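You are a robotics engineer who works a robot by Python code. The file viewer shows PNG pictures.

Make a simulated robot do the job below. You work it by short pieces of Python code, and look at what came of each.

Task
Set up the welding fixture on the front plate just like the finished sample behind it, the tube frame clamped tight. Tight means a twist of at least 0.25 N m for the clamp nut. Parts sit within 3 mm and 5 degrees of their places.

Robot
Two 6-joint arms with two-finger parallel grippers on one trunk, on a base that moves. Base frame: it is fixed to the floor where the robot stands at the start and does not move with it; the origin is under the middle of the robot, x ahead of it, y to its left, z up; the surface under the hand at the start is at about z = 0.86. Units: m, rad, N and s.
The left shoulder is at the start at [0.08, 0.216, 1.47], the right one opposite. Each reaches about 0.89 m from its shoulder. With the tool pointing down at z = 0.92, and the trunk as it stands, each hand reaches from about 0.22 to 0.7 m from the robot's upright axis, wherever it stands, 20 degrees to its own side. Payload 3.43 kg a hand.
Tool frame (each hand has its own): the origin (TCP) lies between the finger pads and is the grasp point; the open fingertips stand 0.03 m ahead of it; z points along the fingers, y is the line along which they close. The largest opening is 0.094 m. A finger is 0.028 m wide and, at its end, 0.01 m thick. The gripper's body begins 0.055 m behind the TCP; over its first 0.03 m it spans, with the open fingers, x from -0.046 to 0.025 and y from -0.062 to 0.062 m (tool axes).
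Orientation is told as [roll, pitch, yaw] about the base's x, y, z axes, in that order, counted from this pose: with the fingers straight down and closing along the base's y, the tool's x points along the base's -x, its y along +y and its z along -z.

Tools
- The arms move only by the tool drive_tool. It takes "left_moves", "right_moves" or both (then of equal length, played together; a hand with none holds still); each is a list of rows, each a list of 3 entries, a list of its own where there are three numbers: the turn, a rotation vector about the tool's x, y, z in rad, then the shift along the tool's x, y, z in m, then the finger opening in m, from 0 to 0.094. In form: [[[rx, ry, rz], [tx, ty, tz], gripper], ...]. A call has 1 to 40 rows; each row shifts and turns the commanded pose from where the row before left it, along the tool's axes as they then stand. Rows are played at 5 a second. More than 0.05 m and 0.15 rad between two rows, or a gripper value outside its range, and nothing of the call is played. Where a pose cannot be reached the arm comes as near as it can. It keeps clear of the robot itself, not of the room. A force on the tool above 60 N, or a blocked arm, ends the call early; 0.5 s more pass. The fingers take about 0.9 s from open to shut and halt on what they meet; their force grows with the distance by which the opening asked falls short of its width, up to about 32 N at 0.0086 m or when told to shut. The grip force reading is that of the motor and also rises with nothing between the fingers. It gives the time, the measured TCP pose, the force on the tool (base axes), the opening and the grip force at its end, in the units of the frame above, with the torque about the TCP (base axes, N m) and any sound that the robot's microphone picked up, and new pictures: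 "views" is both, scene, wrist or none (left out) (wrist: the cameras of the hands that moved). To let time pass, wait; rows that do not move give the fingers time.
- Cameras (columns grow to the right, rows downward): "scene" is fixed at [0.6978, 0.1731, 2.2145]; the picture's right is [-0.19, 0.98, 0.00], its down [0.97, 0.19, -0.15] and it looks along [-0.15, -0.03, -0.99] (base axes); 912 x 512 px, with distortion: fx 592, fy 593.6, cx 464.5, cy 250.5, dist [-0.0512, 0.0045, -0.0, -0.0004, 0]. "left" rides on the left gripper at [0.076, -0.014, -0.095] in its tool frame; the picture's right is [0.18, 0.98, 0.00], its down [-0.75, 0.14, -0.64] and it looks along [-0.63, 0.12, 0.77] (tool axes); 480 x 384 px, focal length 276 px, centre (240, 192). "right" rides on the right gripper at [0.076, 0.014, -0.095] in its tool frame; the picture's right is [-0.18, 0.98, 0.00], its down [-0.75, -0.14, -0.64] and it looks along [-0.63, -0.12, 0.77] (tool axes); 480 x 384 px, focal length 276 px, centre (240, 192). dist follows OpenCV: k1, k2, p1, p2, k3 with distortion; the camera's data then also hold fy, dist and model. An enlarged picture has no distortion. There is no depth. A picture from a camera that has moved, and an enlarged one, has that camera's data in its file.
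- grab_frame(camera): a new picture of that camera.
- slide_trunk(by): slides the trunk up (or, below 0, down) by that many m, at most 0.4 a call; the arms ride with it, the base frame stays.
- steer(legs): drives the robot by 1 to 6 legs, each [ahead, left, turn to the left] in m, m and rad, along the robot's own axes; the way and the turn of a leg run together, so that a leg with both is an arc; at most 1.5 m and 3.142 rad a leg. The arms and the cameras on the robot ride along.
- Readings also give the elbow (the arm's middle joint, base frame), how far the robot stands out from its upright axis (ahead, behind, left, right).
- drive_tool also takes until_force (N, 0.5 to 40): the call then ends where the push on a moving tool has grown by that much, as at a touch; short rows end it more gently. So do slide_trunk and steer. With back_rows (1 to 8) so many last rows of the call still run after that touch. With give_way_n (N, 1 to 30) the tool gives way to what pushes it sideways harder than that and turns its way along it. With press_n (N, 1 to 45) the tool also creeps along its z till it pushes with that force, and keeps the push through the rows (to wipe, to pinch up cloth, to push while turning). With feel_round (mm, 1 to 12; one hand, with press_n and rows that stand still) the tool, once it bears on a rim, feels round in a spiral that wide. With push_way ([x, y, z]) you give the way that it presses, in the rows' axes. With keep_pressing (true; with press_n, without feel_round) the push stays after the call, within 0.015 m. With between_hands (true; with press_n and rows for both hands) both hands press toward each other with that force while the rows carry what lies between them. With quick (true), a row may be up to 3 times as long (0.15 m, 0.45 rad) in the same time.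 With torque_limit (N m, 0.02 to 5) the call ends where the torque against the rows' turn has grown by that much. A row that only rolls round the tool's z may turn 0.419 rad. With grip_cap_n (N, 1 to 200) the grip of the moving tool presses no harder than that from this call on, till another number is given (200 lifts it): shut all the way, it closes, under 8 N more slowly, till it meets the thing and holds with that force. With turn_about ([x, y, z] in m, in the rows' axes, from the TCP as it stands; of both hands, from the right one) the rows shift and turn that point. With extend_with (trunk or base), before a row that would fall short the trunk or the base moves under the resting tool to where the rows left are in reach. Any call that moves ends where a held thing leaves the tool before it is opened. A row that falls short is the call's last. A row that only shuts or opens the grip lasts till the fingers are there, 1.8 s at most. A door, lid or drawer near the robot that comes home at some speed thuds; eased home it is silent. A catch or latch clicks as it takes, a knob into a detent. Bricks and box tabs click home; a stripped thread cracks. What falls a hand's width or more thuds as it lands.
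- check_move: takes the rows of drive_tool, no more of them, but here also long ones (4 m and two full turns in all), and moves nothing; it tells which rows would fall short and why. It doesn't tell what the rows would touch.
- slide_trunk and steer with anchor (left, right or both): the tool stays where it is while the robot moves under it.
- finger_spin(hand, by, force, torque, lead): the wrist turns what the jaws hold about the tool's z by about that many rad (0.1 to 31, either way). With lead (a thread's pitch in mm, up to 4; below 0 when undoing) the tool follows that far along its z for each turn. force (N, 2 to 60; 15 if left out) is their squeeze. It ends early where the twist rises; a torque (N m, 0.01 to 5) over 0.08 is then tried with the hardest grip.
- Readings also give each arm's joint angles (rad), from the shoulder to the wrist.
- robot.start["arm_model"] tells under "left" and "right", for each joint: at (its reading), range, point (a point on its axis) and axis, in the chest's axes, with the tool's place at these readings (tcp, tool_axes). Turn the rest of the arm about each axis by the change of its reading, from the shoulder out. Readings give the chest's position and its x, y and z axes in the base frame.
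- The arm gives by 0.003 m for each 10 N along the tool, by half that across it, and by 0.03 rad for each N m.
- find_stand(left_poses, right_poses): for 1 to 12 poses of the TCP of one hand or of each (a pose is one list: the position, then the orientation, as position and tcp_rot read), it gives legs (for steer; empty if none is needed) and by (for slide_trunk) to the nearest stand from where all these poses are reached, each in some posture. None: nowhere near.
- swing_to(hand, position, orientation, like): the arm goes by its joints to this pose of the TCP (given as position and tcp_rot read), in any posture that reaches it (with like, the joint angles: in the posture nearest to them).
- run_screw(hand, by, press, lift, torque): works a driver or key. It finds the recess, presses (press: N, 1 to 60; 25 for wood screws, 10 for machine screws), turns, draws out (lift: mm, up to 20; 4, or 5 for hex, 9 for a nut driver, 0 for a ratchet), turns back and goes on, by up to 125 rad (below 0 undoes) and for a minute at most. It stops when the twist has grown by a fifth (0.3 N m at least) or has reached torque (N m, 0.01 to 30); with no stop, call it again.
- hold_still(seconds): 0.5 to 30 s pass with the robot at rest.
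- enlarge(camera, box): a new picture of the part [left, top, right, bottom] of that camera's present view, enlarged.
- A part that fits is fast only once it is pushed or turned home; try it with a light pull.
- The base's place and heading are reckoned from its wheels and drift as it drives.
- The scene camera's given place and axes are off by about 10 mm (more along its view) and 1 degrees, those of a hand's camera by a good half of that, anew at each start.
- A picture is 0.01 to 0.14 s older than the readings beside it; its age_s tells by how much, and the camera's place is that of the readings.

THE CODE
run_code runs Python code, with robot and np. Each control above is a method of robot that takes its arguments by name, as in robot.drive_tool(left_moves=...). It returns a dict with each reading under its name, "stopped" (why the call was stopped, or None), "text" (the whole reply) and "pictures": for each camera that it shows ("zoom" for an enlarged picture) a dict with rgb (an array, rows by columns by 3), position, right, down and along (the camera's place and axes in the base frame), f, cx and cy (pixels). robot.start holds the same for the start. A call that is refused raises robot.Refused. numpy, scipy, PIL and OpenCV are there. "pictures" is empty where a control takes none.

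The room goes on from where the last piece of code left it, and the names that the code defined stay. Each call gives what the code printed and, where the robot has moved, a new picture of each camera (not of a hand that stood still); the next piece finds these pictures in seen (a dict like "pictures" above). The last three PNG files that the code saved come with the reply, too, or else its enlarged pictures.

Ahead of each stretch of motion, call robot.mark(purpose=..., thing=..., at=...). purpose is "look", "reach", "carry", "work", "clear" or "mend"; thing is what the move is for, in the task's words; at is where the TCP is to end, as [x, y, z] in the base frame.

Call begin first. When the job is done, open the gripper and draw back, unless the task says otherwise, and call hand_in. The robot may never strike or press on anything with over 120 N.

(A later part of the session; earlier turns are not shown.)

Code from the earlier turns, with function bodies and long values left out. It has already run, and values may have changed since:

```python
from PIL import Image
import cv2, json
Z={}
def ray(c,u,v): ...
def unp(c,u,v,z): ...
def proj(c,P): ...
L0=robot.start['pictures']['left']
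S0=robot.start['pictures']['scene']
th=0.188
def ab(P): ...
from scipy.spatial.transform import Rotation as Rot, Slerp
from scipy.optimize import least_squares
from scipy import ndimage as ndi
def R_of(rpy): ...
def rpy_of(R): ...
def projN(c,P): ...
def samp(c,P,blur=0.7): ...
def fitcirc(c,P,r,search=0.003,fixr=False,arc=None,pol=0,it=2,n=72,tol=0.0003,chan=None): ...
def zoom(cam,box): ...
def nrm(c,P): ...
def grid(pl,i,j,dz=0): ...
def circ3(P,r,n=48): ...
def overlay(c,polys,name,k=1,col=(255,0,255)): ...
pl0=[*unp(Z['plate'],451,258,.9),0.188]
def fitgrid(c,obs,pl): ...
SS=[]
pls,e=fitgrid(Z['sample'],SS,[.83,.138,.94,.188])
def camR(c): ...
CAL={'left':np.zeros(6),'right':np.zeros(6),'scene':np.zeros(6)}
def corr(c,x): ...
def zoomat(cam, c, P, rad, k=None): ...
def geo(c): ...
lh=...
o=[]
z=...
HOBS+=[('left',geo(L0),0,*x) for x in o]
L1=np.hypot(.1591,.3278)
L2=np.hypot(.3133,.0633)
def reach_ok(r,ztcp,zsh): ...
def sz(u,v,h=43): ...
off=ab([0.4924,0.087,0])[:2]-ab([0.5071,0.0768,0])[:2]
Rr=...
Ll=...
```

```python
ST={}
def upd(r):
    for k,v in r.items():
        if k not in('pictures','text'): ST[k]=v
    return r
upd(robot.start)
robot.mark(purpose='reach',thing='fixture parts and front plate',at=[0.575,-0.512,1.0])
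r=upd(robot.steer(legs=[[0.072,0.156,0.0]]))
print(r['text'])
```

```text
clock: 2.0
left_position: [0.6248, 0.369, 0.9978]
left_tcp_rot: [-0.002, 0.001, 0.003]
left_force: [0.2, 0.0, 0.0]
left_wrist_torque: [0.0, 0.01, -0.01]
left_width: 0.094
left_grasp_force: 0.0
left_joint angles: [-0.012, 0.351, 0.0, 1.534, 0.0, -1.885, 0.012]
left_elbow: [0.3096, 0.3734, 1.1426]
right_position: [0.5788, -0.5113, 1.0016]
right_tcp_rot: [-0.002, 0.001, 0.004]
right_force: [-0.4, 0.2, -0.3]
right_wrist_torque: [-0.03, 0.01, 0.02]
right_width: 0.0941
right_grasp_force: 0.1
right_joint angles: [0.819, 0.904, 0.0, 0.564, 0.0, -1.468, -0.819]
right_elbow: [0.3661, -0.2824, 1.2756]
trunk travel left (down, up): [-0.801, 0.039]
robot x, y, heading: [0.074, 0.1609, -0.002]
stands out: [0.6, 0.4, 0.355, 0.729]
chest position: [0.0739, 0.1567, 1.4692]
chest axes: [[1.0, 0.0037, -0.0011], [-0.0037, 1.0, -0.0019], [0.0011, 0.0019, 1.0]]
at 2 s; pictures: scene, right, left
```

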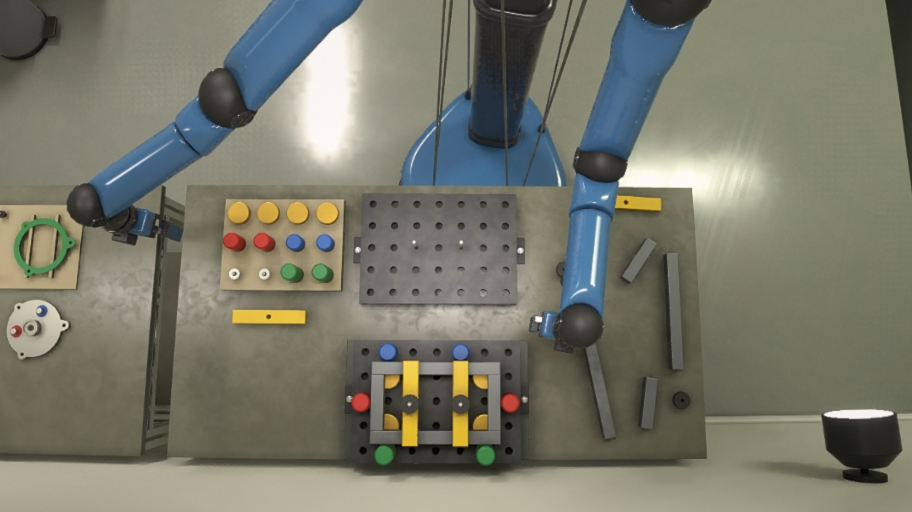

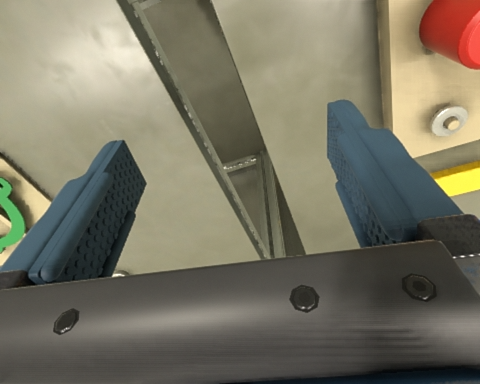

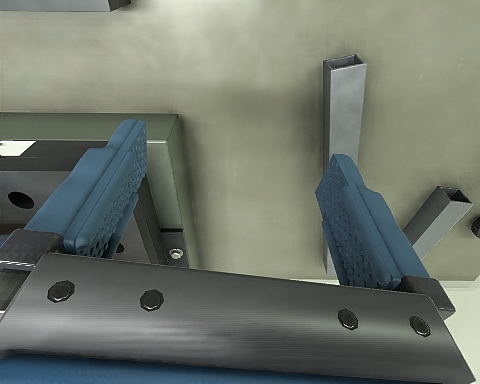

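```python
Z['plate2']=zoom('scene',[345,185,535,310]);Z['pA']=sz(438,222);Z['pB']=sz(438,276)
plS=[0.5071,0.0768,0.9028,0.1872]
SOBS=[]
for i in range(5):
    for j in range(7):
        if (i,j) in[(2,2),(2,4)]: continue
        c=Z['pA'] if i<=2 else Z['pB']
        P,r,q=fitcirc(c,grid(plS,i,j),0.00825,search=0.001,tol=.0002)
        if q>.6: SOBS.append((i,j,nrm(c,P)))
print(len(SOBS),fitgrid(S0,SOBS,plS))
def f(x):
    c=corr(S0,np.r_[0,0,0,x[8:10],0])
    return np.concatenate([(nrm(c,grid(x[:4],i,j))-o)*1000 for i,j,o in SOBS]+[(nrm(c,grid(x[4:8],i,j))-o)*1000 for i,j,o in SS])
s=least_squares(f,np.r_[plS,pls,0,0]);print(s.x,np.sqrt((s.fun**2).mean()),np.sqrt(np.diag(np.linalg.inv(s.jac.T@s.jac)))*np.sqrt((s.fun**2).mean()))
# ---- motion helpers
def xy(a,b,z): return np.array([a*np.cos(th)-b*np.sin(th),a*np.sin(th)+b*np.cos(th),z])
def Rt(yaw_deg,pitch_deg=0): return R_of([0,-np.radians(pitch_deg),th+np.radians(yaw_deg)])
def cur(h): return np.array(ST[h+'_position'],float),R_of(ST[h+'_tcp_rot'])
GR={'left':0.094,'right':0.094}
def plan(h,wps,v=0.2,w=0.65,acc=0.5,blend=0.03,start=None,vend=0):
    # wps: list of (pos,R or None,grip or None[,vmax]); rounded corners, eased speed
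    p,R=cur(h) if start is None else start;g=GR[h]
    K=[(p,R,g,v)]
    for q in wps: K.append((np.array(q[0],float),K[-1][1] if q[1] is None else q[1],K[-1][2] if q[2] is None else q[2],q[3] if len(q)>3 else v))
    ang=[Rot.from_matrix(K[i][1].T@K[i+1][1]).magnitude() for i in range(len(K)-1)]
    Ls=[max(np.linalg.norm(K[i+1][0]-K[i][0]),ang[i]*v/w,1e-5) for i in range(len(K)-1)]
    S=np.r_[0,np.cumsum(Ls)];ss=np.linspace(0,S[-1],1500)
    X=np.array([k[0] for k in K]);P=np.stack([np.interp(ss,S,X[:,k]) for k in range(3)],1)
    for i in range(1,len(K)-1):
        d=min(blend,Ls[i-1]*.45,Ls[i]*.45);m=np.abs(ss-S[i])<d;t=((ss[m]-S[i]+d)/(2*d))[:,None]
        A=X[i]+(X[i-1]-X[i])*d/Ls[i-1];B=X[i]+(X[i+1]-X[i])*d/Ls[i]
        P[m]=(1-t)**2*A+2*t*(1-t)*X[i]+t*t*B
    vm=np.array([K[min(np.searchsorted(S,s_,side='right'),len(K)-1)][3] for s_ in ss]);ds=ss[1]
    vm[0]=0.01;vm[-1]=max(vend,0.01)
    for i in range(1,len(ss)): vm[i]=min(vm[i],np.sqrt(vm[i-1]**2+2*acc*ds))
    for i in range(len(ss)-2,-1,-1): vm[i]=min(vm[i],np.sqrt(vm[i+1]**2+2*acc*ds))
    T=np.r_[0,np.cumsum(ds/((vm[1:]+vm[:-1])/2))];n=max(int(np.ceil(T[-1]/.2)),1)
    tt=np.linspace(0,T[-1],n+1)[1:];sn=np.clip(np.interp(tt,T,ss),0,S[-1])
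    Rs=Slerp(S,Rot.from_matrix([k[1] for k in K]))(sn).as_matrix();G=np.interp(sn,S,[k[2] for k in K])
    rows=[]
    for s_,Rn,gn in zip(sn,Rs,G):
        pn=np.array([np.interp(s_,ss,P[:,k]) for k in range(3)])
        rows.append([Rot.from_matrix(R.T@Rn).as_rotvec().tolist(),(R.T@(pn-p)).tolist(),float(np.clip(gn,0,.094))]);p,R=pn,Rn
    return rows
def show(h,r=None):
    p,R=cur(h);e=np.array(ST[h+'_tcp_rot'])
    print(h,'t',ST['clock'],'pos',p,'ab',ab(p)[:2],'rpy',e,'F',ST[h+'_force'],'T',ST[h+'_wrist_torque'],'w',ST[h+'_width'],'g',ST[h+'_grasp_force'],'stop',ST['stopped'])
def extra(r):
    t=[l for l in r['text'].split('\n') if not l.startswith(('clock','left_','right_','trunk travel','robot x','stands out','chest'))]
    if t: print('  >>',' | '.join(t))
def run(h,rows,**kw):
    r=upd(robot.drive_tool(**{h+'_moves':rows},**kw));GR[h]=rows[-1][2];show(h);extra(r);return r
def go(h,wps,pk={},**kw): return run(h,plan(h,wps,**pk),**kw)
def chk(h,wps,**pk):
    rows=plan(h,wps,**pk);r=robot.check_move(**{h+'_moves':rows});print(len(rows),'rows:',r['text']);return rows
MOUNT={'left':(np.array([.076,-.014,-.095]),np.array([[.18,.98,0],[-.75,.14,-.64],[-.63,.12,.77]]).T),'right':(np.array([.076,.014,-.095]),np.array([[-.18,.98,0],[-.75,-.14,-.64],[-.63,-.12,.77]]).T)}
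def simcam(h,p,R):
    t,M=MOUNT[h];A=R@M;return dict(position=p+R@t,right=A[:,0],down=A[:,1],along=A[:,2],f=276.4,cx=240,cy=192)
mk=np.ones((384,480),np.uint8)
for poly in([(0,250),(85,145),(125,112),(152,115),(152,190),(120,255),(0,300)],[(308,185),(330,148),(358,148),(440,275),(480,330),(330,290)],[(0,245),(440,285),(480,384),(0,384)]): cv2.fillPoly(mk,[np.array(poly)],0)
def vis(c,P):
    uv=projN(c,P).round().astype(int);ok=(uv[:,0]>5)&(uv[:,0]<475)&(uv[:,1]>5)&(uv[:,1]<380)
    return ok&(mk[uv[:,1].clip(0,383),uv[:,0].clip(0,479)]>0)
plL=[0.4924,0.087,0.899,0.185]
PP=np.array([grid(plL,i,j,dz) for i in range(5) for j in range(7) for dz in(0,.04)])
NN=np.array([xy(.83+da,b,z) for b in(.045,-.055) for da in(-.04,.04) for z in(.99,1.04)])
res=[]
for a in(.58,.62,.66):
  for b in(.30,.34):
    for yw in range(-100,-50,5):
      for pt in range(30,62,5):
        c=simcam('left',xy(a,b,1.04),Rt(yw,pt))
        if vis(c,NN).all(): res.append((vis(c,PP).sum(),a,b,yw,pt,ab(c['position']).round(3).tolist()))
for x in sorted(res,reverse=True)[:12]:print(x)
```

```text
33 (array([0.507 , 0.0768, 0.9025, 0.1877]), np.float64(0.11968988283595211))
[0.4888 0.087  0.9051 0.1874 0.8132 0.1483 0.954  0.1871 0.0121 0.0101] 0.0543960304054773 [0.0012 0.0011 0.0003 0.0001 0.0011 0.001  0.0002 0.0002 0.0009 0.0008]
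(np.int64(59), 0.58, 0.34, -70, 50, [0.525, 0.45, 1.043])
(np.int64(57), 0.62, 0.34, -75, 50, [0.575, 0.454, 1.043])
(np.int64(55), 0.62, 0.34, -75, 60, [0.575, 0.453, 1.022])
(np.int64(55), 0.58, 0.34, -70, 60, [0.526, 0.448, 1.022])
(np.int64(53), 0.66, 0.34, -80, 60, [0.625, 0.456, 1.022])
(np.int64(53), 0.66, 0.34, -80, 50, [0.625, 0.457, 1.043])
(np.int64(52), 0.58, 0.34, -70, 45, [0.525, 0.449, 1.053])
(np.int64(51), 0.58, 0.34, -65, 55, [0.516, 0.444, 1.032])
(np.int64(51), 0.58, 0.34, -65, 50, [0.516, 0.444, 1.043])
(np.int64(50), 0.66, 0.34, -75, 55, [0.615, 0.454, 1.032])
(np.int64(48), 0.66, 0.34, -75, 50, [0.615, 0.454, 1.043])
(np.int64(48), 0.62, 0.34, -70, 55, [0.565, 0.449, 1.032])
at 2 s; pictures: 038_zoom.png, 039_zoom.png, 040_zoom.png
```

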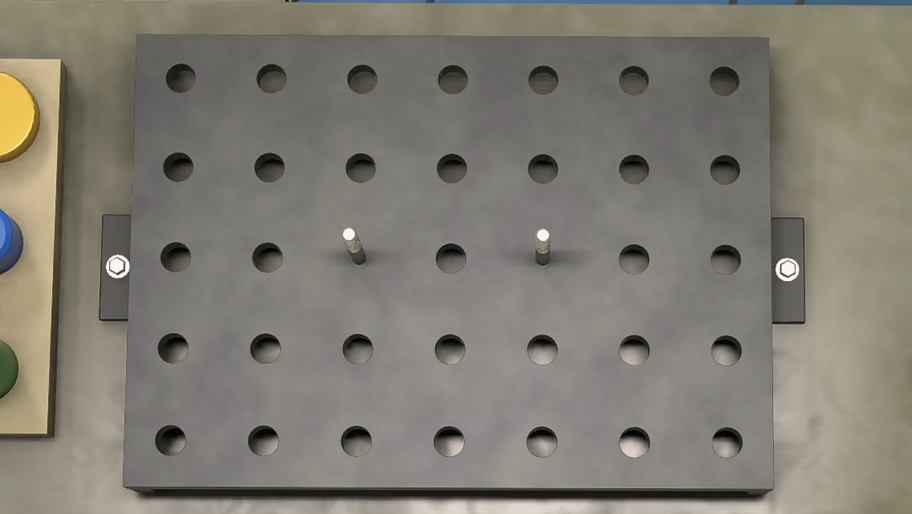

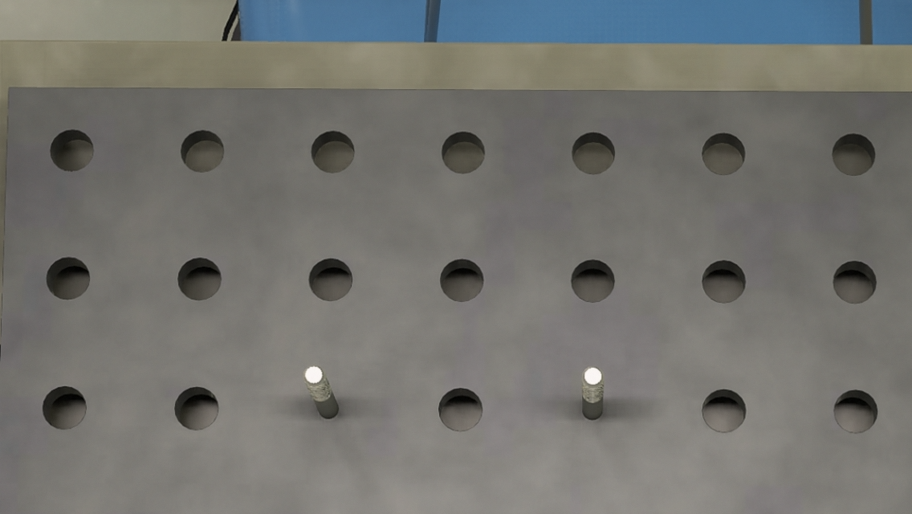

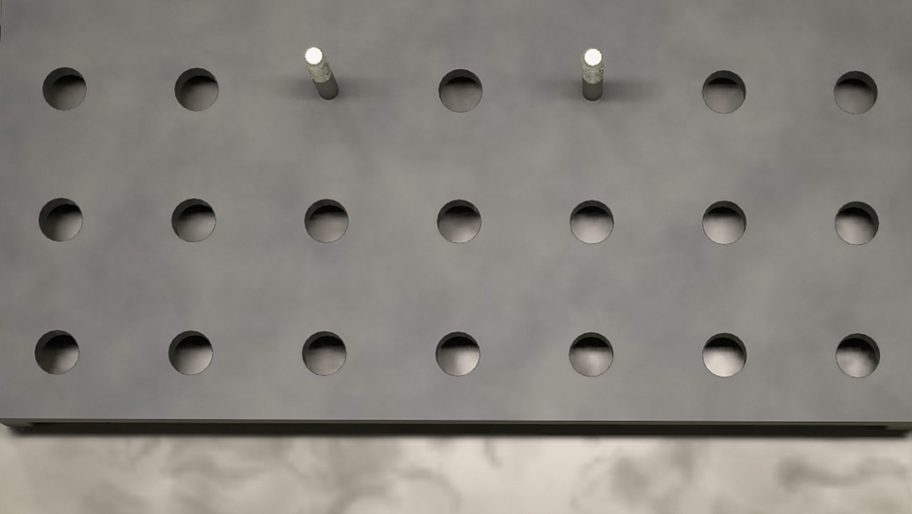

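```python
xs=s.x;CAL['scene']=np.r_[camR(S0).T@(np.array([0.4924,0.087,0.899])-xs[:3]),xs[8:10],0]
th=0.1874
SC=lambda n:corr(Z[n],CAL['scene'])
T0={'y0':(298,96,.902,.0235),'y1':(399,96,.902,.0235),'y2':(501,96,.902,.0235),'y3':(603,97,.902,.0235),'r0':(269,189,.935,.015),'r1':(374,190,.935,.015),'b0':(488,196,.92,.015),'b1':(592,197,.92,.015),'g0':(471,297,.95,.015),'g1':(578,297,.95,.015),'w0':(282,304,.895,.0125),'w1':(386,304,.895,.0125)}
TR={};pol=[]
for n,(u,v,z,r) in T0.items():
    P0=unp(SC('tray'),u,v,z);c=SC('trayA' if n[0] in'yrb' else 'trayB')
    P,rr,q=fitcirc(c,P0,r,search=.0015,tol=.0002);TR[n]=P;pol.append(circ3(P,rr));print(n,ab(P),round(rr*1e3,2),round(q,2))
overlay(SC('trayA'),pol,'o.png');overlay(SC('trayB'),pol,'o2.png')
rl=chk('left',[(xy(.60,.34,1.04),Rt(-72,50),None)])
rr_=chk('right',[(np.r_[TR['y3'][:2],0.99],Rt(45),0.07)])
Image.fromarray(zoom('right',[360,0,480,200])['rgb']).save('z.png')
```

```text
y0 [ 0.4215 -0.4621  0.902 ] 23.7 0.88
y1 [ 0.4216 -0.3946  0.902 ] 23.68 0.82
y2 [ 0.4215 -0.3271  0.902 ] 23.75 0.9
y3 [ 0.4215 -0.2595  0.902 ] 23.74 0.9
r0 [ 0.4914 -0.4619  0.935 ] 14.77 0.96
r1 [ 0.4914 -0.3944  0.935 ] 14.81 0.94
b0 [ 0.4911 -0.3271  0.92  ] 14.86 0.99
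b1 [ 0.4912 -0.2596  0.92  ] 14.84 1.0
g0 [ 0.5611 -0.3265  0.95  ] 14.8 1.0
g1 [ 0.5611 -0.259   0.95  ] 14.78 1.0
w0 [ 0.5603 -0.4643  0.895 ] 11.9 1.0
w1 [ 0.5603 -0.3964  0.895 ] 11.89 1.0
13 rows: every row is in reach
11 rows: every row is in reach
at 2 s; pictures: scene, o.png, o2.png, z.png
```

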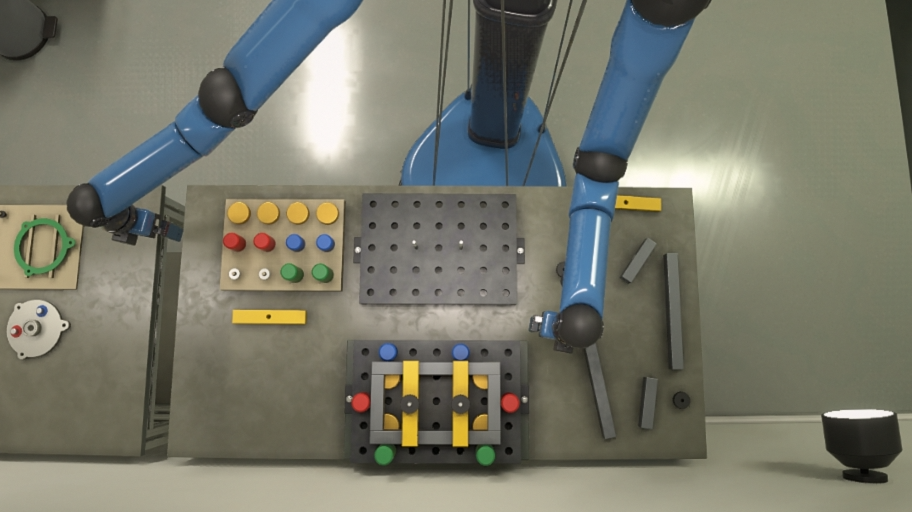

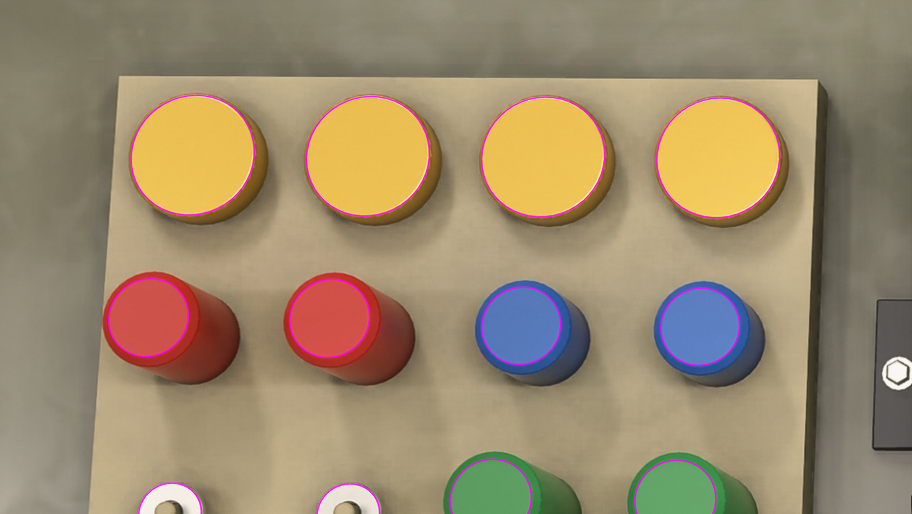

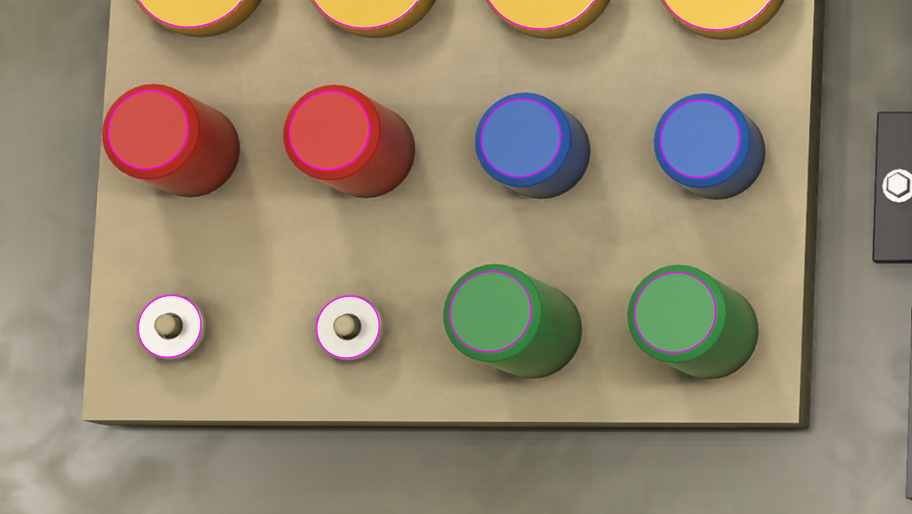

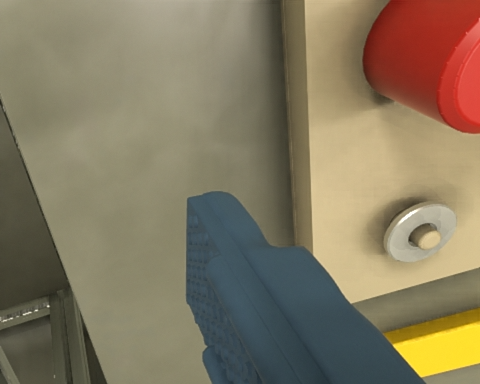

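```python
Z['R1']=zoom('right',[400,80,480,144]);Z['R1b']=zoom('right',[400,0,480,80])
Z['L1']=robot.grab_frame(camera='left')['pictures']['left'];Z['L1t']=zoom('left',[290,30,400,118])
def both(lrows,rrows,**kw):
    n=max(len(lrows),len(rrows))
    pad=lambda R:R+[[[0,0,0],[0,0,0],R[-1][2]]]*(n-len(R))
    r=upd(robot.drive_tool(left_moves=pad(lrows),right_moves=pad(rrows),**kw));GR['left']=lrows[-1][2];GR['right']=rrows[-1][2];show('left');show('right');extra(r);return r
tgt=np.r_[TR['y3'][:2],0.99]
robot.mark(purpose='reach',thing='yellow rest',at=tgt.tolist())
r=both(rl,chk('right',[(tgt,Rt(45),0.066)],v=0.17))
```

```text
12 rows: every row is in reach
left t 5.6 pos [0.526  0.4429 1.0409] ab [0.5993 0.3371] rpy [ 0.001 -0.871 -1.069] F [-0.4, -0.2, -0.7] T [-0.02, -0.02, -0.01] w 0.094 g 0.0 stop None
right t 5.6 pos [ 0.4638 -0.1763  0.9899] ab [ 0.4228 -0.2596] rpy [-0.003 -0.003  0.974] F [0.9, 0.0, 0.2] T [-0.02, -0.02, -0.01] w 0.0657 g 0.0 stop None
  >> left joints allow a turn about the tool's z of: [1.571, -4.363] | right joints allow a turn about the tool's z of: [4.189, -1.571]
at 6 s; pictures: scene, right, left, 045_zoom.png, 046_zoom.png, 048_zoom.png
```

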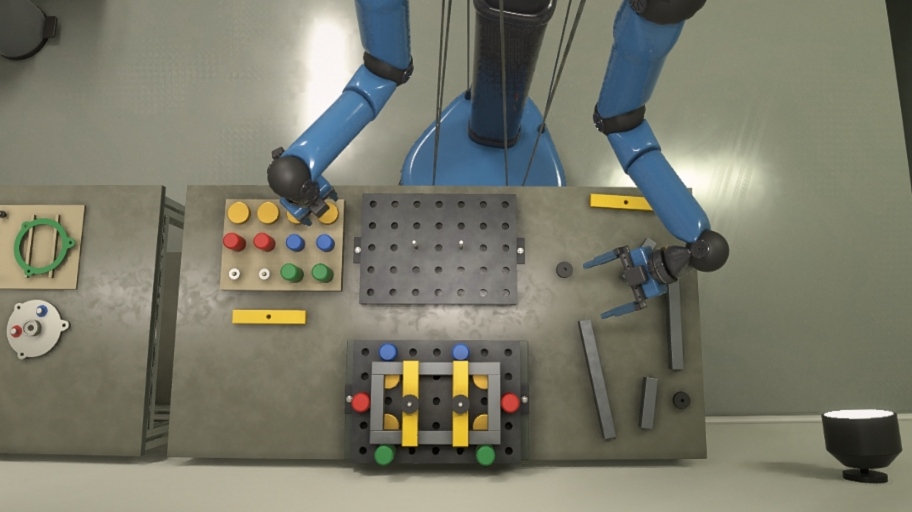

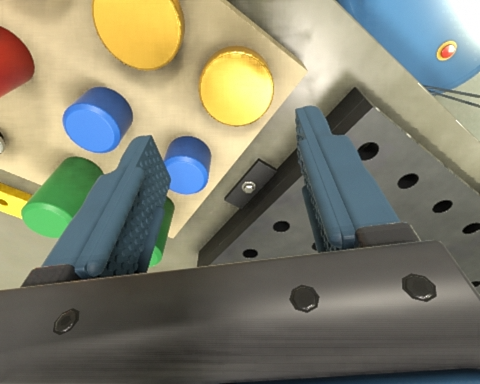

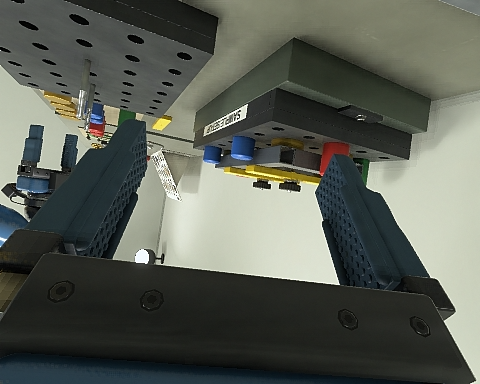

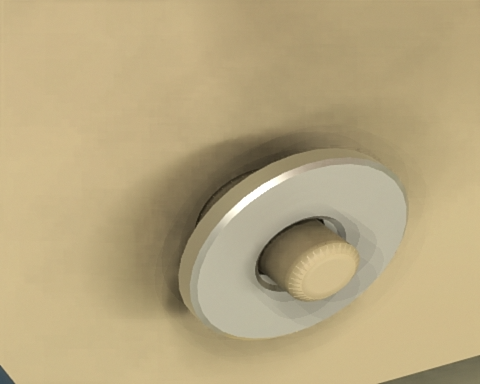

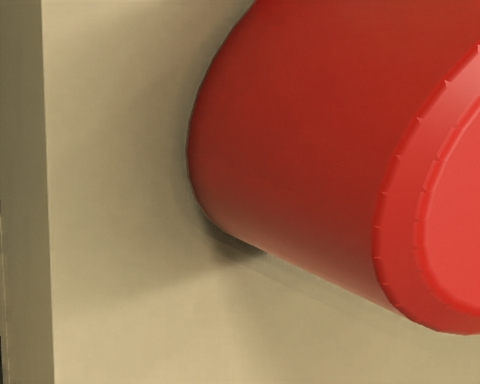

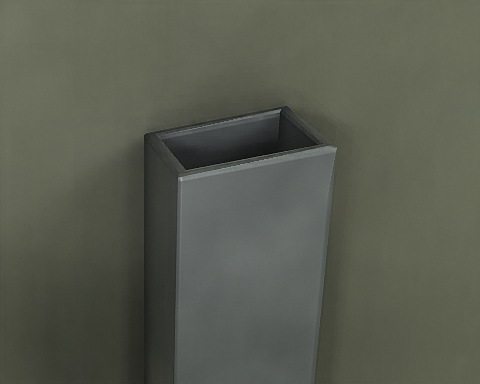

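```python
def up(c,name,k=2): Image.fromarray(c['rgb'][::-1,::-1]).resize((480*k,384*k),Image.BICUBIC).save(name)
Z['Lnut']=zoom('left',[236,146,316,210]);up(Z['Lnut'],'a.png')
Z['Lsam']=zoom('left',[190,70,380,222]);up(Z['Lsam'],'b.png')
up(zoom('left',[125,140,205,204]),'c.png')
```

```text
at 6 s; pictures: a.png, b.png, c.png
```

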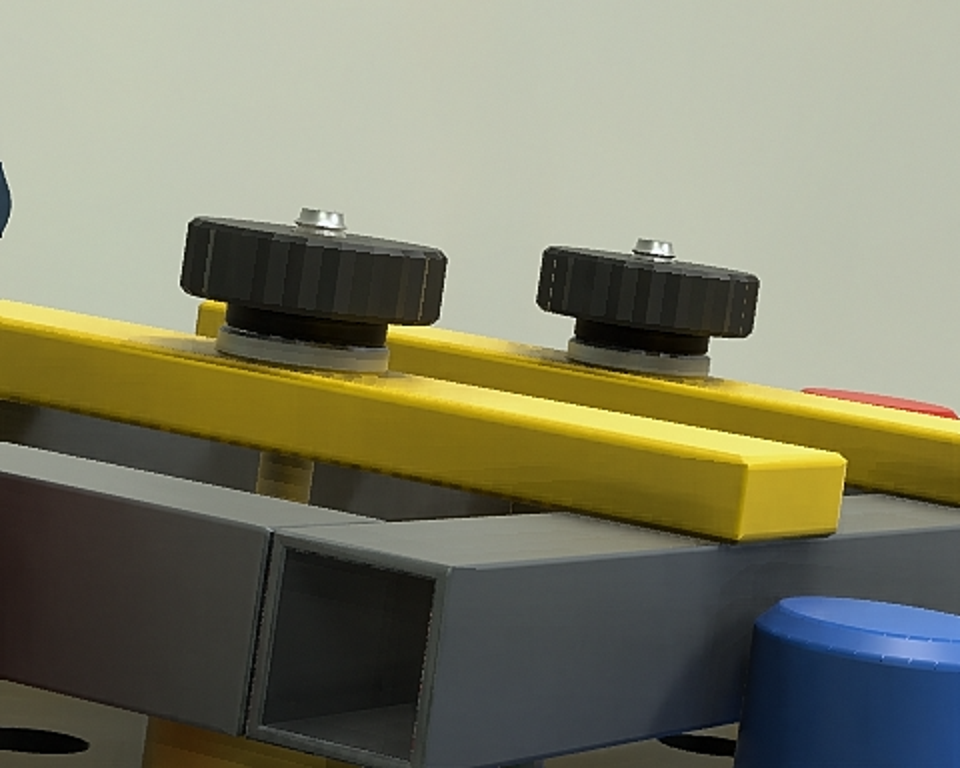

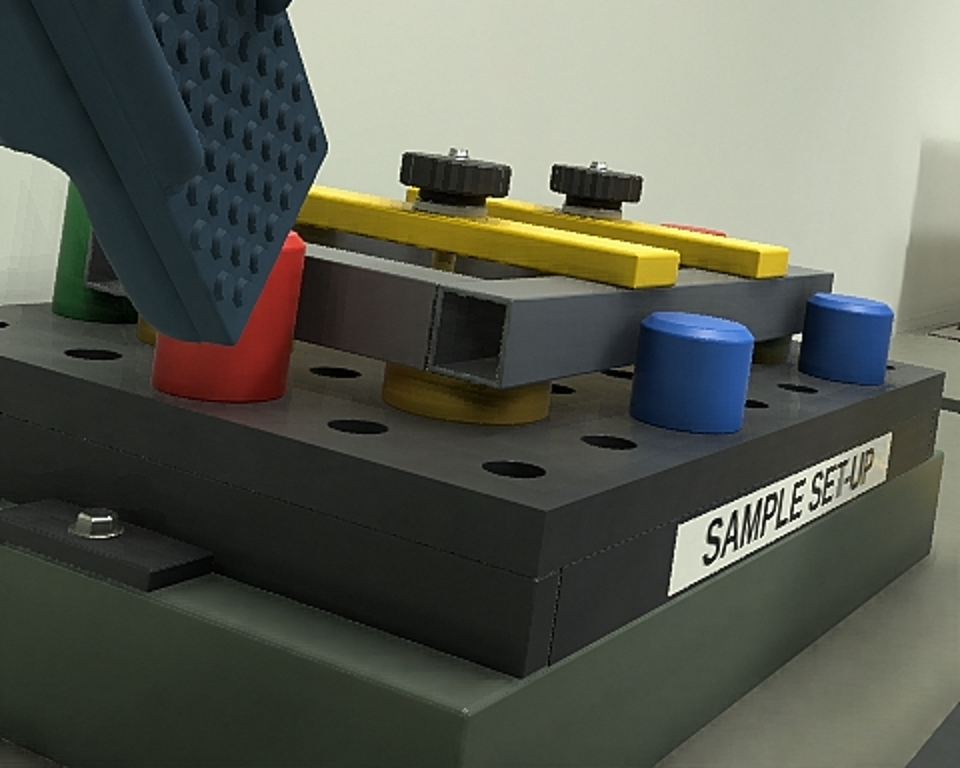

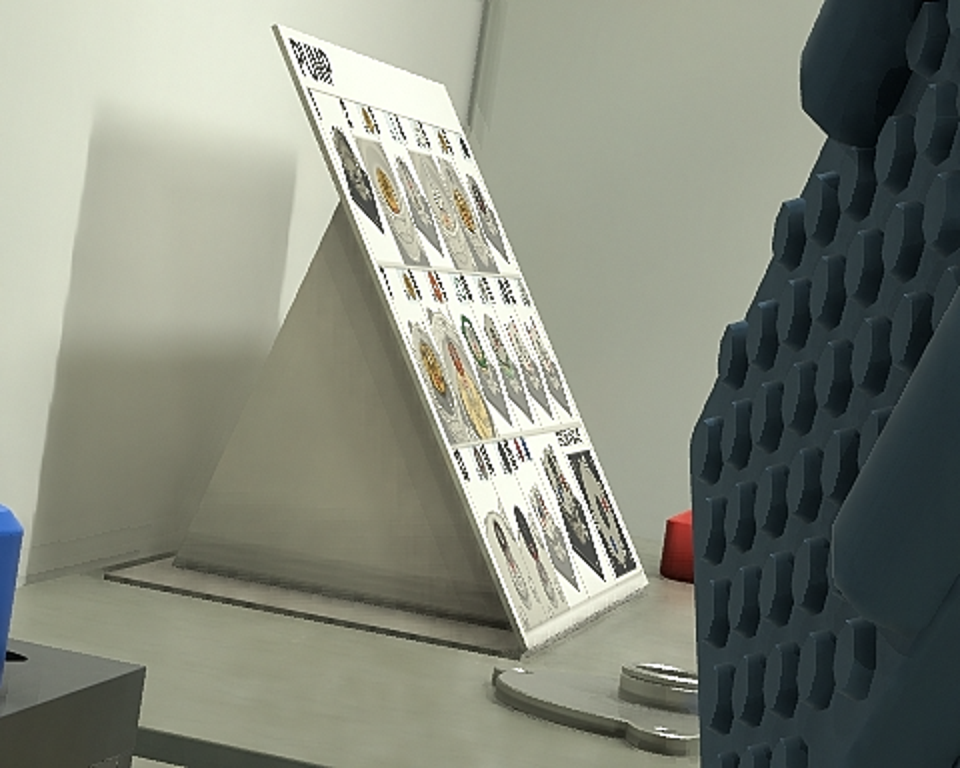

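```python
VIEWS={'S':('scene',geo(S0),1),'L0':('left',geo(L0),0)}
OBS=[('S',('h',i,j),o,1e-4) for i,j,o in SOBS]+[('S',('s',i,j),o,1.3e-4) for i,j,o in SS]+[('L0',('h',x[3],x[4]),x[5],5e-4) for x in HOBS]
OBS+=[('S',('t',n),nrm(SC('tray'),P),1.2e-4) for n,P in TR.items()]
PL=np.array([0.4924,0.087,0.899,th]);PS=np.r_[xs[4:7]+PL[:3]-xs[:3],th]
RAD={'y':.024,'r':.015,'b':.015,'g':.015,'w':.012}
def fpos(f): return grid(PL,*f[1:]) if f[0]=='h' else grid(PS,*f[1:]) if f[0]=='s' else TR[f[1]]
def frad(f): return .00825 if f[0] in'hs' else RAD[f[1][0]]
def view(h):
    c=robot.grab_frame(camera=h)['pictures'][h];return c,corr(c,CAL[h])
def meas(h,cc,f,uv=None,search=.0015,**kw):
    P0=fpos(f) if uv is None else unp(cc,*uv,fpos(f)[2])
    z=zoomat(h,cc,P0,frad(f)*1.4+.003);P,r,q=fitcirc(z,P0,frad(f),search=search,**kw);return P,r,q,z
cR,cRc=view('right');cL,cLc=view('left')
pol=[circ3(fpos(('h',i,j)),.00825) for i in range(5) for j in range(7)]+[circ3(fpos(('s',i,j)),.00825) for i in range(5) for j in range(7)]
overlay(cLc,pol,'a.png',2);overlay(cRc,pol[:35]+[circ3(P,RAD[n[0]]) for n,P in TR.items()],'b.png',2)
```

```text
at 6 s; pictures: a.png, b.png
```

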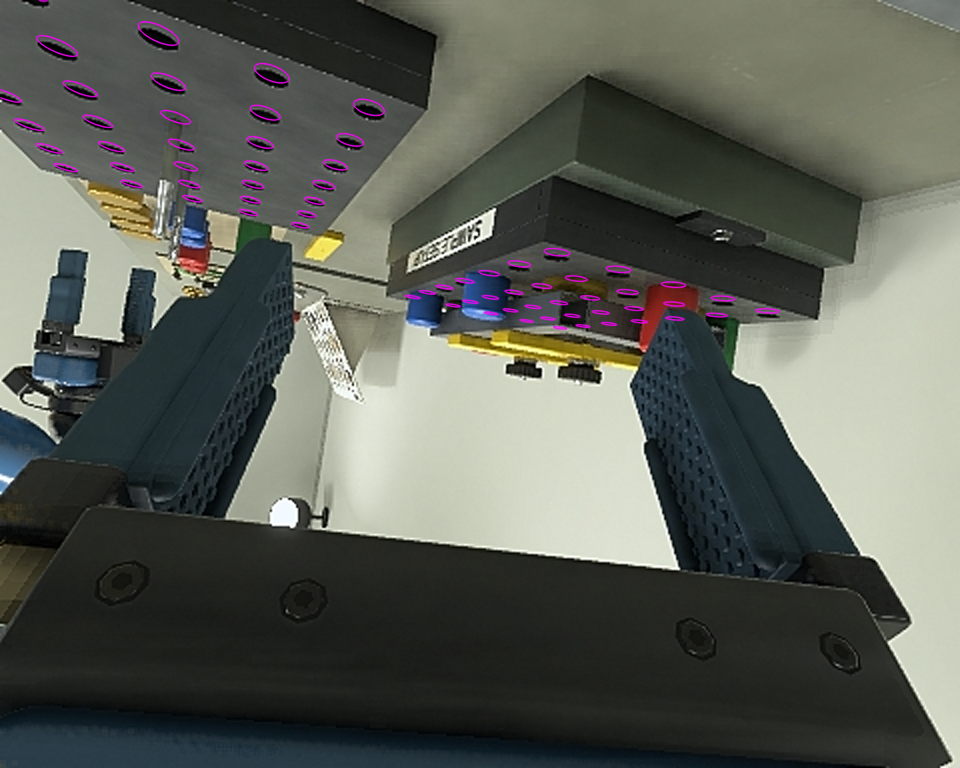

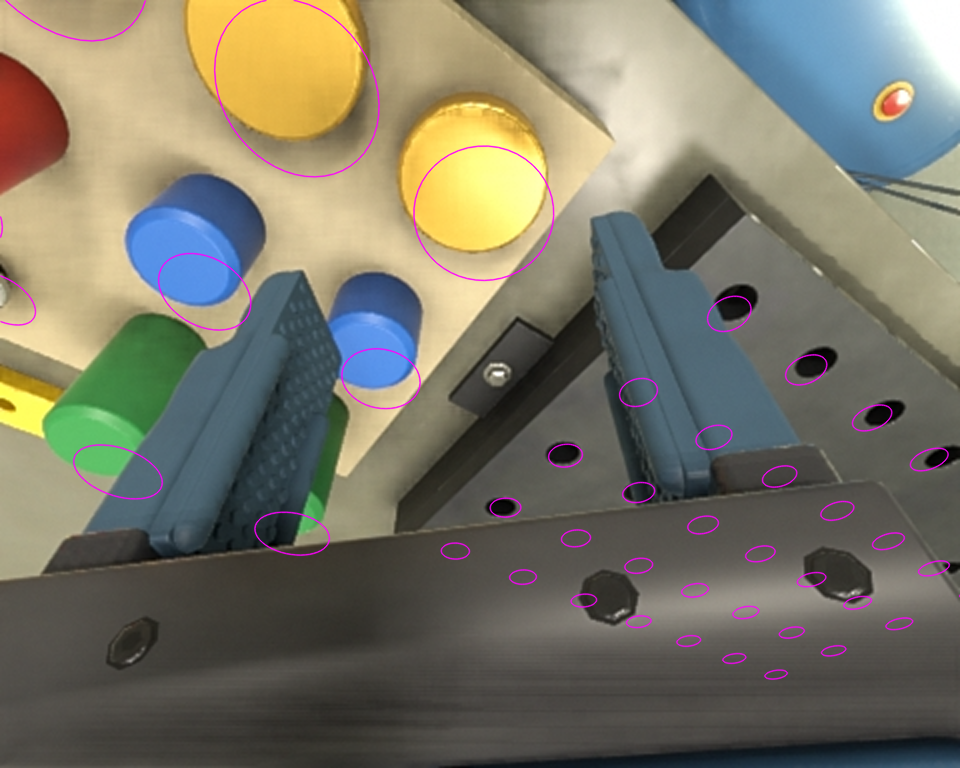

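```python
for n in TR: TR[n]=unp(SC('tray'),*projN(SC('tray'),TR[n]),TR[n][2]-.012)
def addview(name,h,c,cc,feats,sig=6e-4,qmin=.55,**kw):
    VIEWS[name]=(h,geo(c),1);tiles=[]
    OBS[:]=[o for o in OBS if o[0]!=name]
    for f,uv in feats.items():
        P,r,q,z=meas(h,cc,f,uv,**kw);print(f,((P-fpos(f))[:2]*1e3).round(1),round(r*1e3,2),round(q,2),end=' | ')
        if q>=qmin: OBS.append((name,f,nrm(z,P),sig))
        overlay(z,[circ3(P,r)],'t.png');tiles.append(np.array(Image.open('t.png').resize((300,240))))
    print()
    while len(tiles)%4: tiles.append(tiles[0]*0)
    Image.fromarray(np.vstack([np.hstack(tiles[i:i+4]) for i in range(0,len(tiles),4)])).save(name+'.png')
addview('R2','right',cR,cRc,{('h',0,0):(369,151),('h',0,1):(408,181),('h',0,2):(442,207),('h',2,0):(281.5,226.5),('h',3,0):(250,253.5),('t','y3'):(237,94),('t','b0'):(93,130),('t','b1'):(186,178)},search=.002)
addview('L2','left',cL,cLc,{('h',2,6):(79,17.5),('h',3,6):(135,37),('h',4,6):(184,54),('h',1,5):(28,23),('h',2,5):(83,42),('h',3,5):(132,58),('h',4,5):(174,71),('h',1,4):(40,46),('h',3,4):(129,72.5),('h',4,4):(167,83.5),('h',1,3):(48,62),('h',4,3):(161,93),('s',0,6):(278,127),('s',1,6):(308,135),('s',0,5):(259,133),('s',3,6):(360,150)},search=.003,tol=.0006,pol=1)
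```

```text
('h', 0, 0) [-4.4 -2.4] 8.5 0.85 | ('h', 0, 1) [-4.8 -0.3] 8.51 1.0 | ('h', 0, 2) [-5.4  1.8] 8.49 1.0 | ('h', 2, 0) [-0.2 -1.6] 8.46 1.0 | ('h', 3, 0) [ 1.8 -1.2] 8.43 1.0 | ('t', 'y3') [-0.2 -4.4] 25.07 0.88 | ('t', 'b0') [ 7.  -7.6] 16.25 0.85 | ('t', 'b1') [ 5.7 -2.5] 16.37 0.74 | 
('h', 2, 6) [ 0.9 -6.3] 8.27 1.0 | ('h', 3, 6) [ 1.9 -6.1] 8.28 1.0 | ('h', 4, 6) [ 1.3 -2.1] 5.86 0.76 | ('h', 1, 5) [-1.7 -1.5] 6.24 0.62 | ('h', 2, 5) [ 1.1 -6.9] 8.25 1.0 | ('h', 3, 5) [ 2.2 -6.8] 8.26 1.0 | ('h', 4, 5) [ 3.2 -6.6] 8.25 1.0 | ('h', 1, 4) [ 0.5 -7.5] 8.22 1.0 | ('h', 3, 4) [ 2.3 -7.2] 8.18 1.0 | ('h', 4, 4) [ 3.3 -7.2] 8.19 1.0 | ('h', 1, 3) [ 0.8 -7.9] 8.18 1.0 | ('h', 4, 3) [ 3.5 -7.6] 8.18 1.0 | ('s', 0, 6) [ 2.2 -5.6] 7.96 0.69 | ('s', 1, 6) [ 2.4 -4.3] 7.92 0.56 | ('s', 0, 5) [ 5.2 -7.4] 5.4 0.6 | ('s', 3, 6) [ 7.  -4.9] 9.34 0.56 |
at 6 s; pictures: R2.png, t.png, L2.png
```

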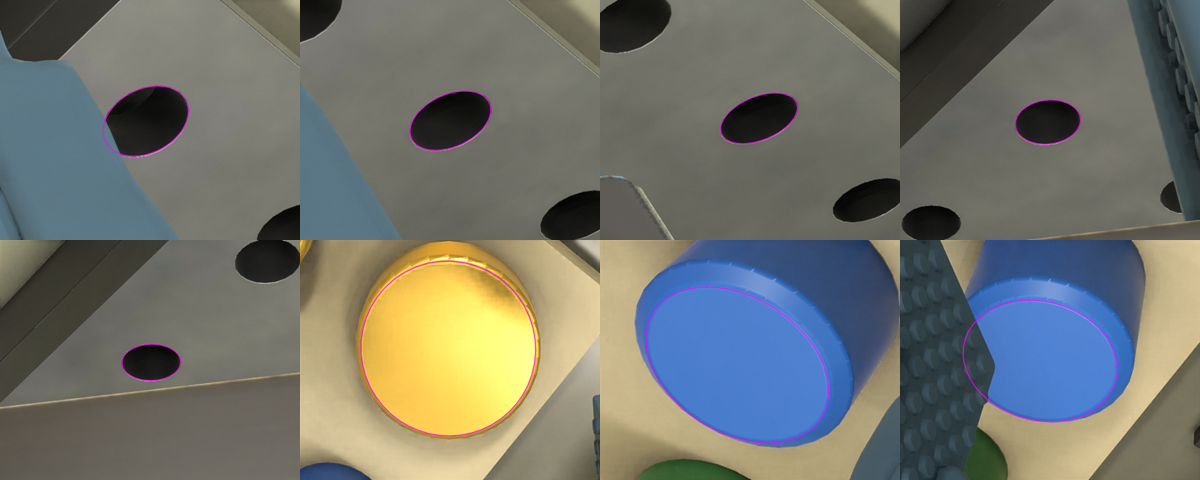

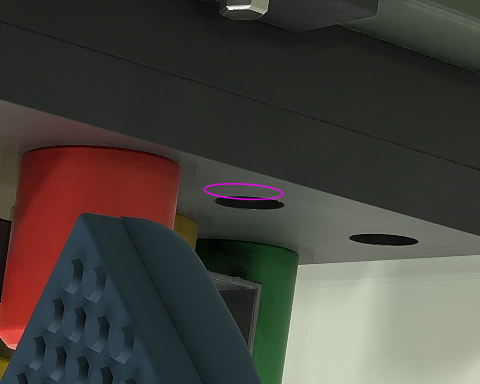

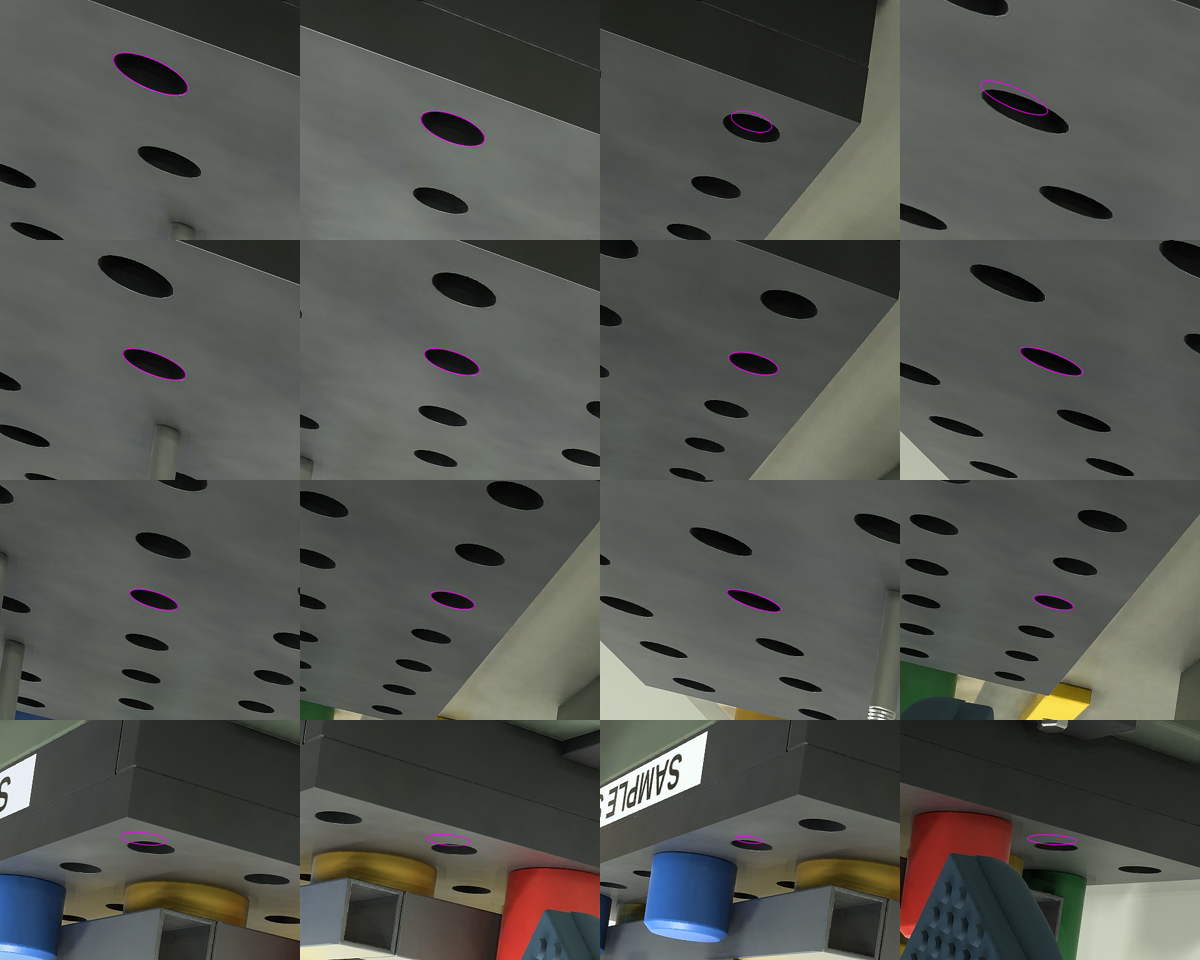

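```python
def blobinit(z,P0):
    g=ndi.gaussian_filter(z['rgb'].astype(float).mean(-1),1);uv=projN(z,P0)
    I=samp(z,np.concatenate([circ3(P0,r) for r in(.002,.005,.008,.011,.014,.017)])).mean(-1)
    t=(np.percentile(I,5)+np.percentile(I,80))/2
    lab,n=ndi.label(g<t);best=None
    for k in range(1,n+1):
        yy,xx=np.nonzero(lab==k)
        if len(xx)<40: continue
        P=unp(z,xx.mean(),yy.mean(),P0[2]);d=np.linalg.norm(P-P0)
        if best is None or d<best[0]: best=(d,P)
    return best[1] if best and best[0]<.02 else P0
def meas(h,cc,f,uv=None,search=.0015,blob=False,**kw):
    P0=fpos(f) if uv is None else unp(cc,*uv,fpos(f)[2])
    z=zoomat(h,cc,P0,frad(f)*1.4+.003)
    if blob and f[0] in'hs': P0=blobinit(z,P0)
    P,r,q=fitcirc(z,P0,frad(f),search=search,**kw);return P,r,q,z
addview('L2','left',cL,cLc,{('h',2,6):(79,17.5),('h',3,6):(135,37),('h',4,6):(184,54),('h',1,5):(28,23),('h',2,5):(83,42),('h',3,5):(132,58),('h',4,5):(174,71),('h',1,4):(40,46),('h',3,4):(129,72.5),('h',4,4):(167,83.5),('h',1,3):(48,62),('h',4,3):(161,93),('s',0,6):(278,128),('s',1,6):(308,136),('s',0,5):(259,134),('s',3,6):(360,152)},search=.002,tol=.0006,pol=1,blob=True,qmin=.8)
VIEWS['R1']=('right',geo(Z['R1']),1)
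P,r,q=fitcirc(Z['R1'],unp(Z['R1'],300,247,.88),.012,search=.002);print(P,r,q);overlay(Z['R1'],[circ3(P,r)],'a.png')
OBS.append(('R1',('t','w0'),nrm(Z['R1'],P),8e-4))
EXTRA=[]
def bundle(pr=True):
    global PL,PS
    vs=[v for v in VIEWS if v!='S'];tn=list(TR)
    x0=np.r_[CAL['scene'],CAL['left'],CAL['right'],PL,PS,np.zeros(3),np.concatenate([TR[n] for n in tn]),np.zeros(6*len(vs))]
    k0=29+3*len(tn)
    def f(x):
        cal=dict(scene=x[:6],left=x[6:12],right=x[12:18]);T={n:x[29+3*i:32+3*i] for i,n in enumerate(tn)}
        C={}
        for v,(h,g,ep) in VIEWS.items():
            c=corr(g,cal[h])
            if v!='S':
                i=vs.index(v);c=corr(c,x[k0+6*i:k0+6*i+6])
            if ep==0:
                Q=Rot.from_rotvec([0,0,x[28]]).as_matrix();c=dict(position=Q@c['position']+np.r_[x[26:28],0],right=Q@c['right'],down=Q@c['down'],along=Q@c['along'])
            C[v]=c
        r=[(nrm(C[v],grid(x[18:22],*ft[1:]) if ft[0]=='h' else grid(x[22:26],*ft[1:]) if ft[0]=='s' else T[ft[1]])-o)/sg for v,ft,o,sg in OBS]
        r+=[x[:3]/.012,x[3:6]/.015,x[6:9]/.004,x[9:12]/.007,x[12:15]/.004,x[15:18]/.007,x[26:28]/.004,x[28:29]/.006]
        r+=[(x[k0:].reshape(-1,6)/np.array([4e-4]*3+[.0012]*3)).ravel()]
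        z=lambda n:T[n][2]
        r+=[np.array([z('y0')-z('y3'),z('y1')-z('y3'),z('y2')-z('y3'),z('r0')-z('r1'),z('b0')-z('b1'),z('g0')-z('g1'),z('w0')-z('w1')])/1e-4]
        A={n:ab(T[n]) for n in tn}
        r+=[np.array([A[p][1]-A[q][1] for p,q in[('y0','r0'),('y1','r1'),('y2','b0'),('y3','b1'),('b0','g0'),('b1','g1'),('r0','w0'),('r1','w1')]])/4e-4]
        r+=[np.array(e(x,T),float).ravel() for e in EXTRA]
        return np.concatenate(r)
    s=least_squares(f,x0,x_scale=1e-3,loss='soft_l1',f_scale=2);x=s.x;sd=np.sqrt(np.diag(np.linalg.inv(s.jac.T@s.jac)))
    CAL['scene'],CAL['left'],CAL['right']=x[:6],x[6:12],x[12:18];PL=x[18:22];PS=x[22:26]
    for i,n in enumerate(tn): TR[n]=x[29+3*i:32+3*i]
    if pr:
        print('rms',np.sqrt((s.fun[:2*len(OBS)]**2).mean()),'worst',sorted([(round(float(np.hypot(*s.fun[2*i:2*i+2])),1),OBS[i][:2]) for i in range(len(OBS))])[-3:])
        for n,a,b in[('scene',0,6),('left',6,12),('right',12,18),('plate',18,22),('sample',22,26),('odo',26,29)]: print(n,(x[a:b]*1e3).round(1),'sd',(sd[a:b]*1e3).round(1))
        print({n:(ab(TR[n])*1e3).round(1).tolist() for n in tn},'sd y3',(sd[29+9:29+12]*1e3).round(1))
        print({v:(x[k0+6*i:k0+6*i+6]*1e3).round(1).tolist() for i,v in enumerate(vs)})
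bundle()
```

```text
('h', 2, 6) [ 0.9 -6.3] 8.28 1.0 | ('h', 3, 6) [ 1.9 -6.1] 8.28 1.0 | ('h', 4, 6) [ 3.  -5.9] 8.28 1.0 | ('h', 1, 5) [ 0.3 -7.1] 8.26 1.0 | ('h', 2, 5) [ 1.1 -6.9] 8.25 1.0 | ('h', 3, 5) [ 2.2 -6.8] 8.26 1.0 | ('h', 4, 5) [ 3.2 -6.6] 8.25 1.0 | ('h', 1, 4) [ 0.5 -7.5] 8.22 1.0 | ('h', 3, 4) [ 2.3 -7.2] 8.18 1.0 | ('h', 4, 4) [ 3.3 -7.2] 8.19 1.0 | ('h', 1, 3) [ 0.8 -7.9] 8.18 1.0 | ('h', 4, 3) [ 3.4 -7.6] 8.19 1.0 | ('s', 0, 6) [ 11.7 -11.9] 8.42 1.0 | ('s', 1, 6) [ 14.2 -11.5] 8.36 0.93 | ('s', 0, 5) [ 11.8 -13.7] 8.39 0.97 | ('s', 3, 6) [ 19.7 -10.8] 8.48 0.93 | 
[ 0.6372 -0.3416  0.88  ] 0.013145514101007935 0.9305555555555556
rms 0.39736198123940647 worst [(1.3, ('S', ('h', 4, 3))), (1.4, ('S', ('h', 3, 4))), (1.5, ('S', ('h', 4, 6)))]
scene [ 1.3 -2.2  4.6 10.5  9.9  1.6] sd [2.2 2.  2.1 1.  1.5 2.1]
left [-1.7 -2.8 -3.2 -1.2 -4.7 -3. ] sd [1.4 2.1 1.2 1.5 2.  1.4]
right [ 7.4  0.3  9.1 -2.3 -2.1  2.5] sd [1.3 1.8 1.8 2.5 2.2 2.1]
plate [487.8  88.  900.4 185.7] sd [1.4 0.8 2.1 2.1]
sample [812.2 148.7 950.2 185.5] sd [1.4 1.3 2.1 2.1]
odo [-0.8  2.5  4.3] sd [2.1 1.6 2. ]
{'y0': [414.8, -463.1, 896.1], 'y1': [415.0, -395.2, 896.1], 'y2': [415.0, -327.3, 896.1], 'y3': [415.2, -259.3, 896.1], 'r0': [484.9, -463.1, 929.0], 'r1': [485.0, -395.2, 929.0], 'b0': [485.1, -327.3, 914.8], 'b1': [485.2, -259.4, 914.8], 'g0': [555.1, -327.3, 943.1], 'g1': [555.3, -259.4, 943.1], 'w0': [555.1, -463.1, 895.5], 'w1': [555.2, -395.2, 895.5]} sd y3 [1.6 0.8 2.2]
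{'L0': [0.0, 0.1, -0.1, 0.1, -0.4, -0.4], 'R2': [0.0, 0.0, 0.1, -0.1, -0.1, 0.1], 'L2': [-0.0, -0.1, 0.1, -0.2, 0.2, 0.3], 'R1': [0.0, -0.0, -0.0, 0.1, 0.1, -0.0]}
at 6 s; pictures: t.png, L2.png, a.png
```

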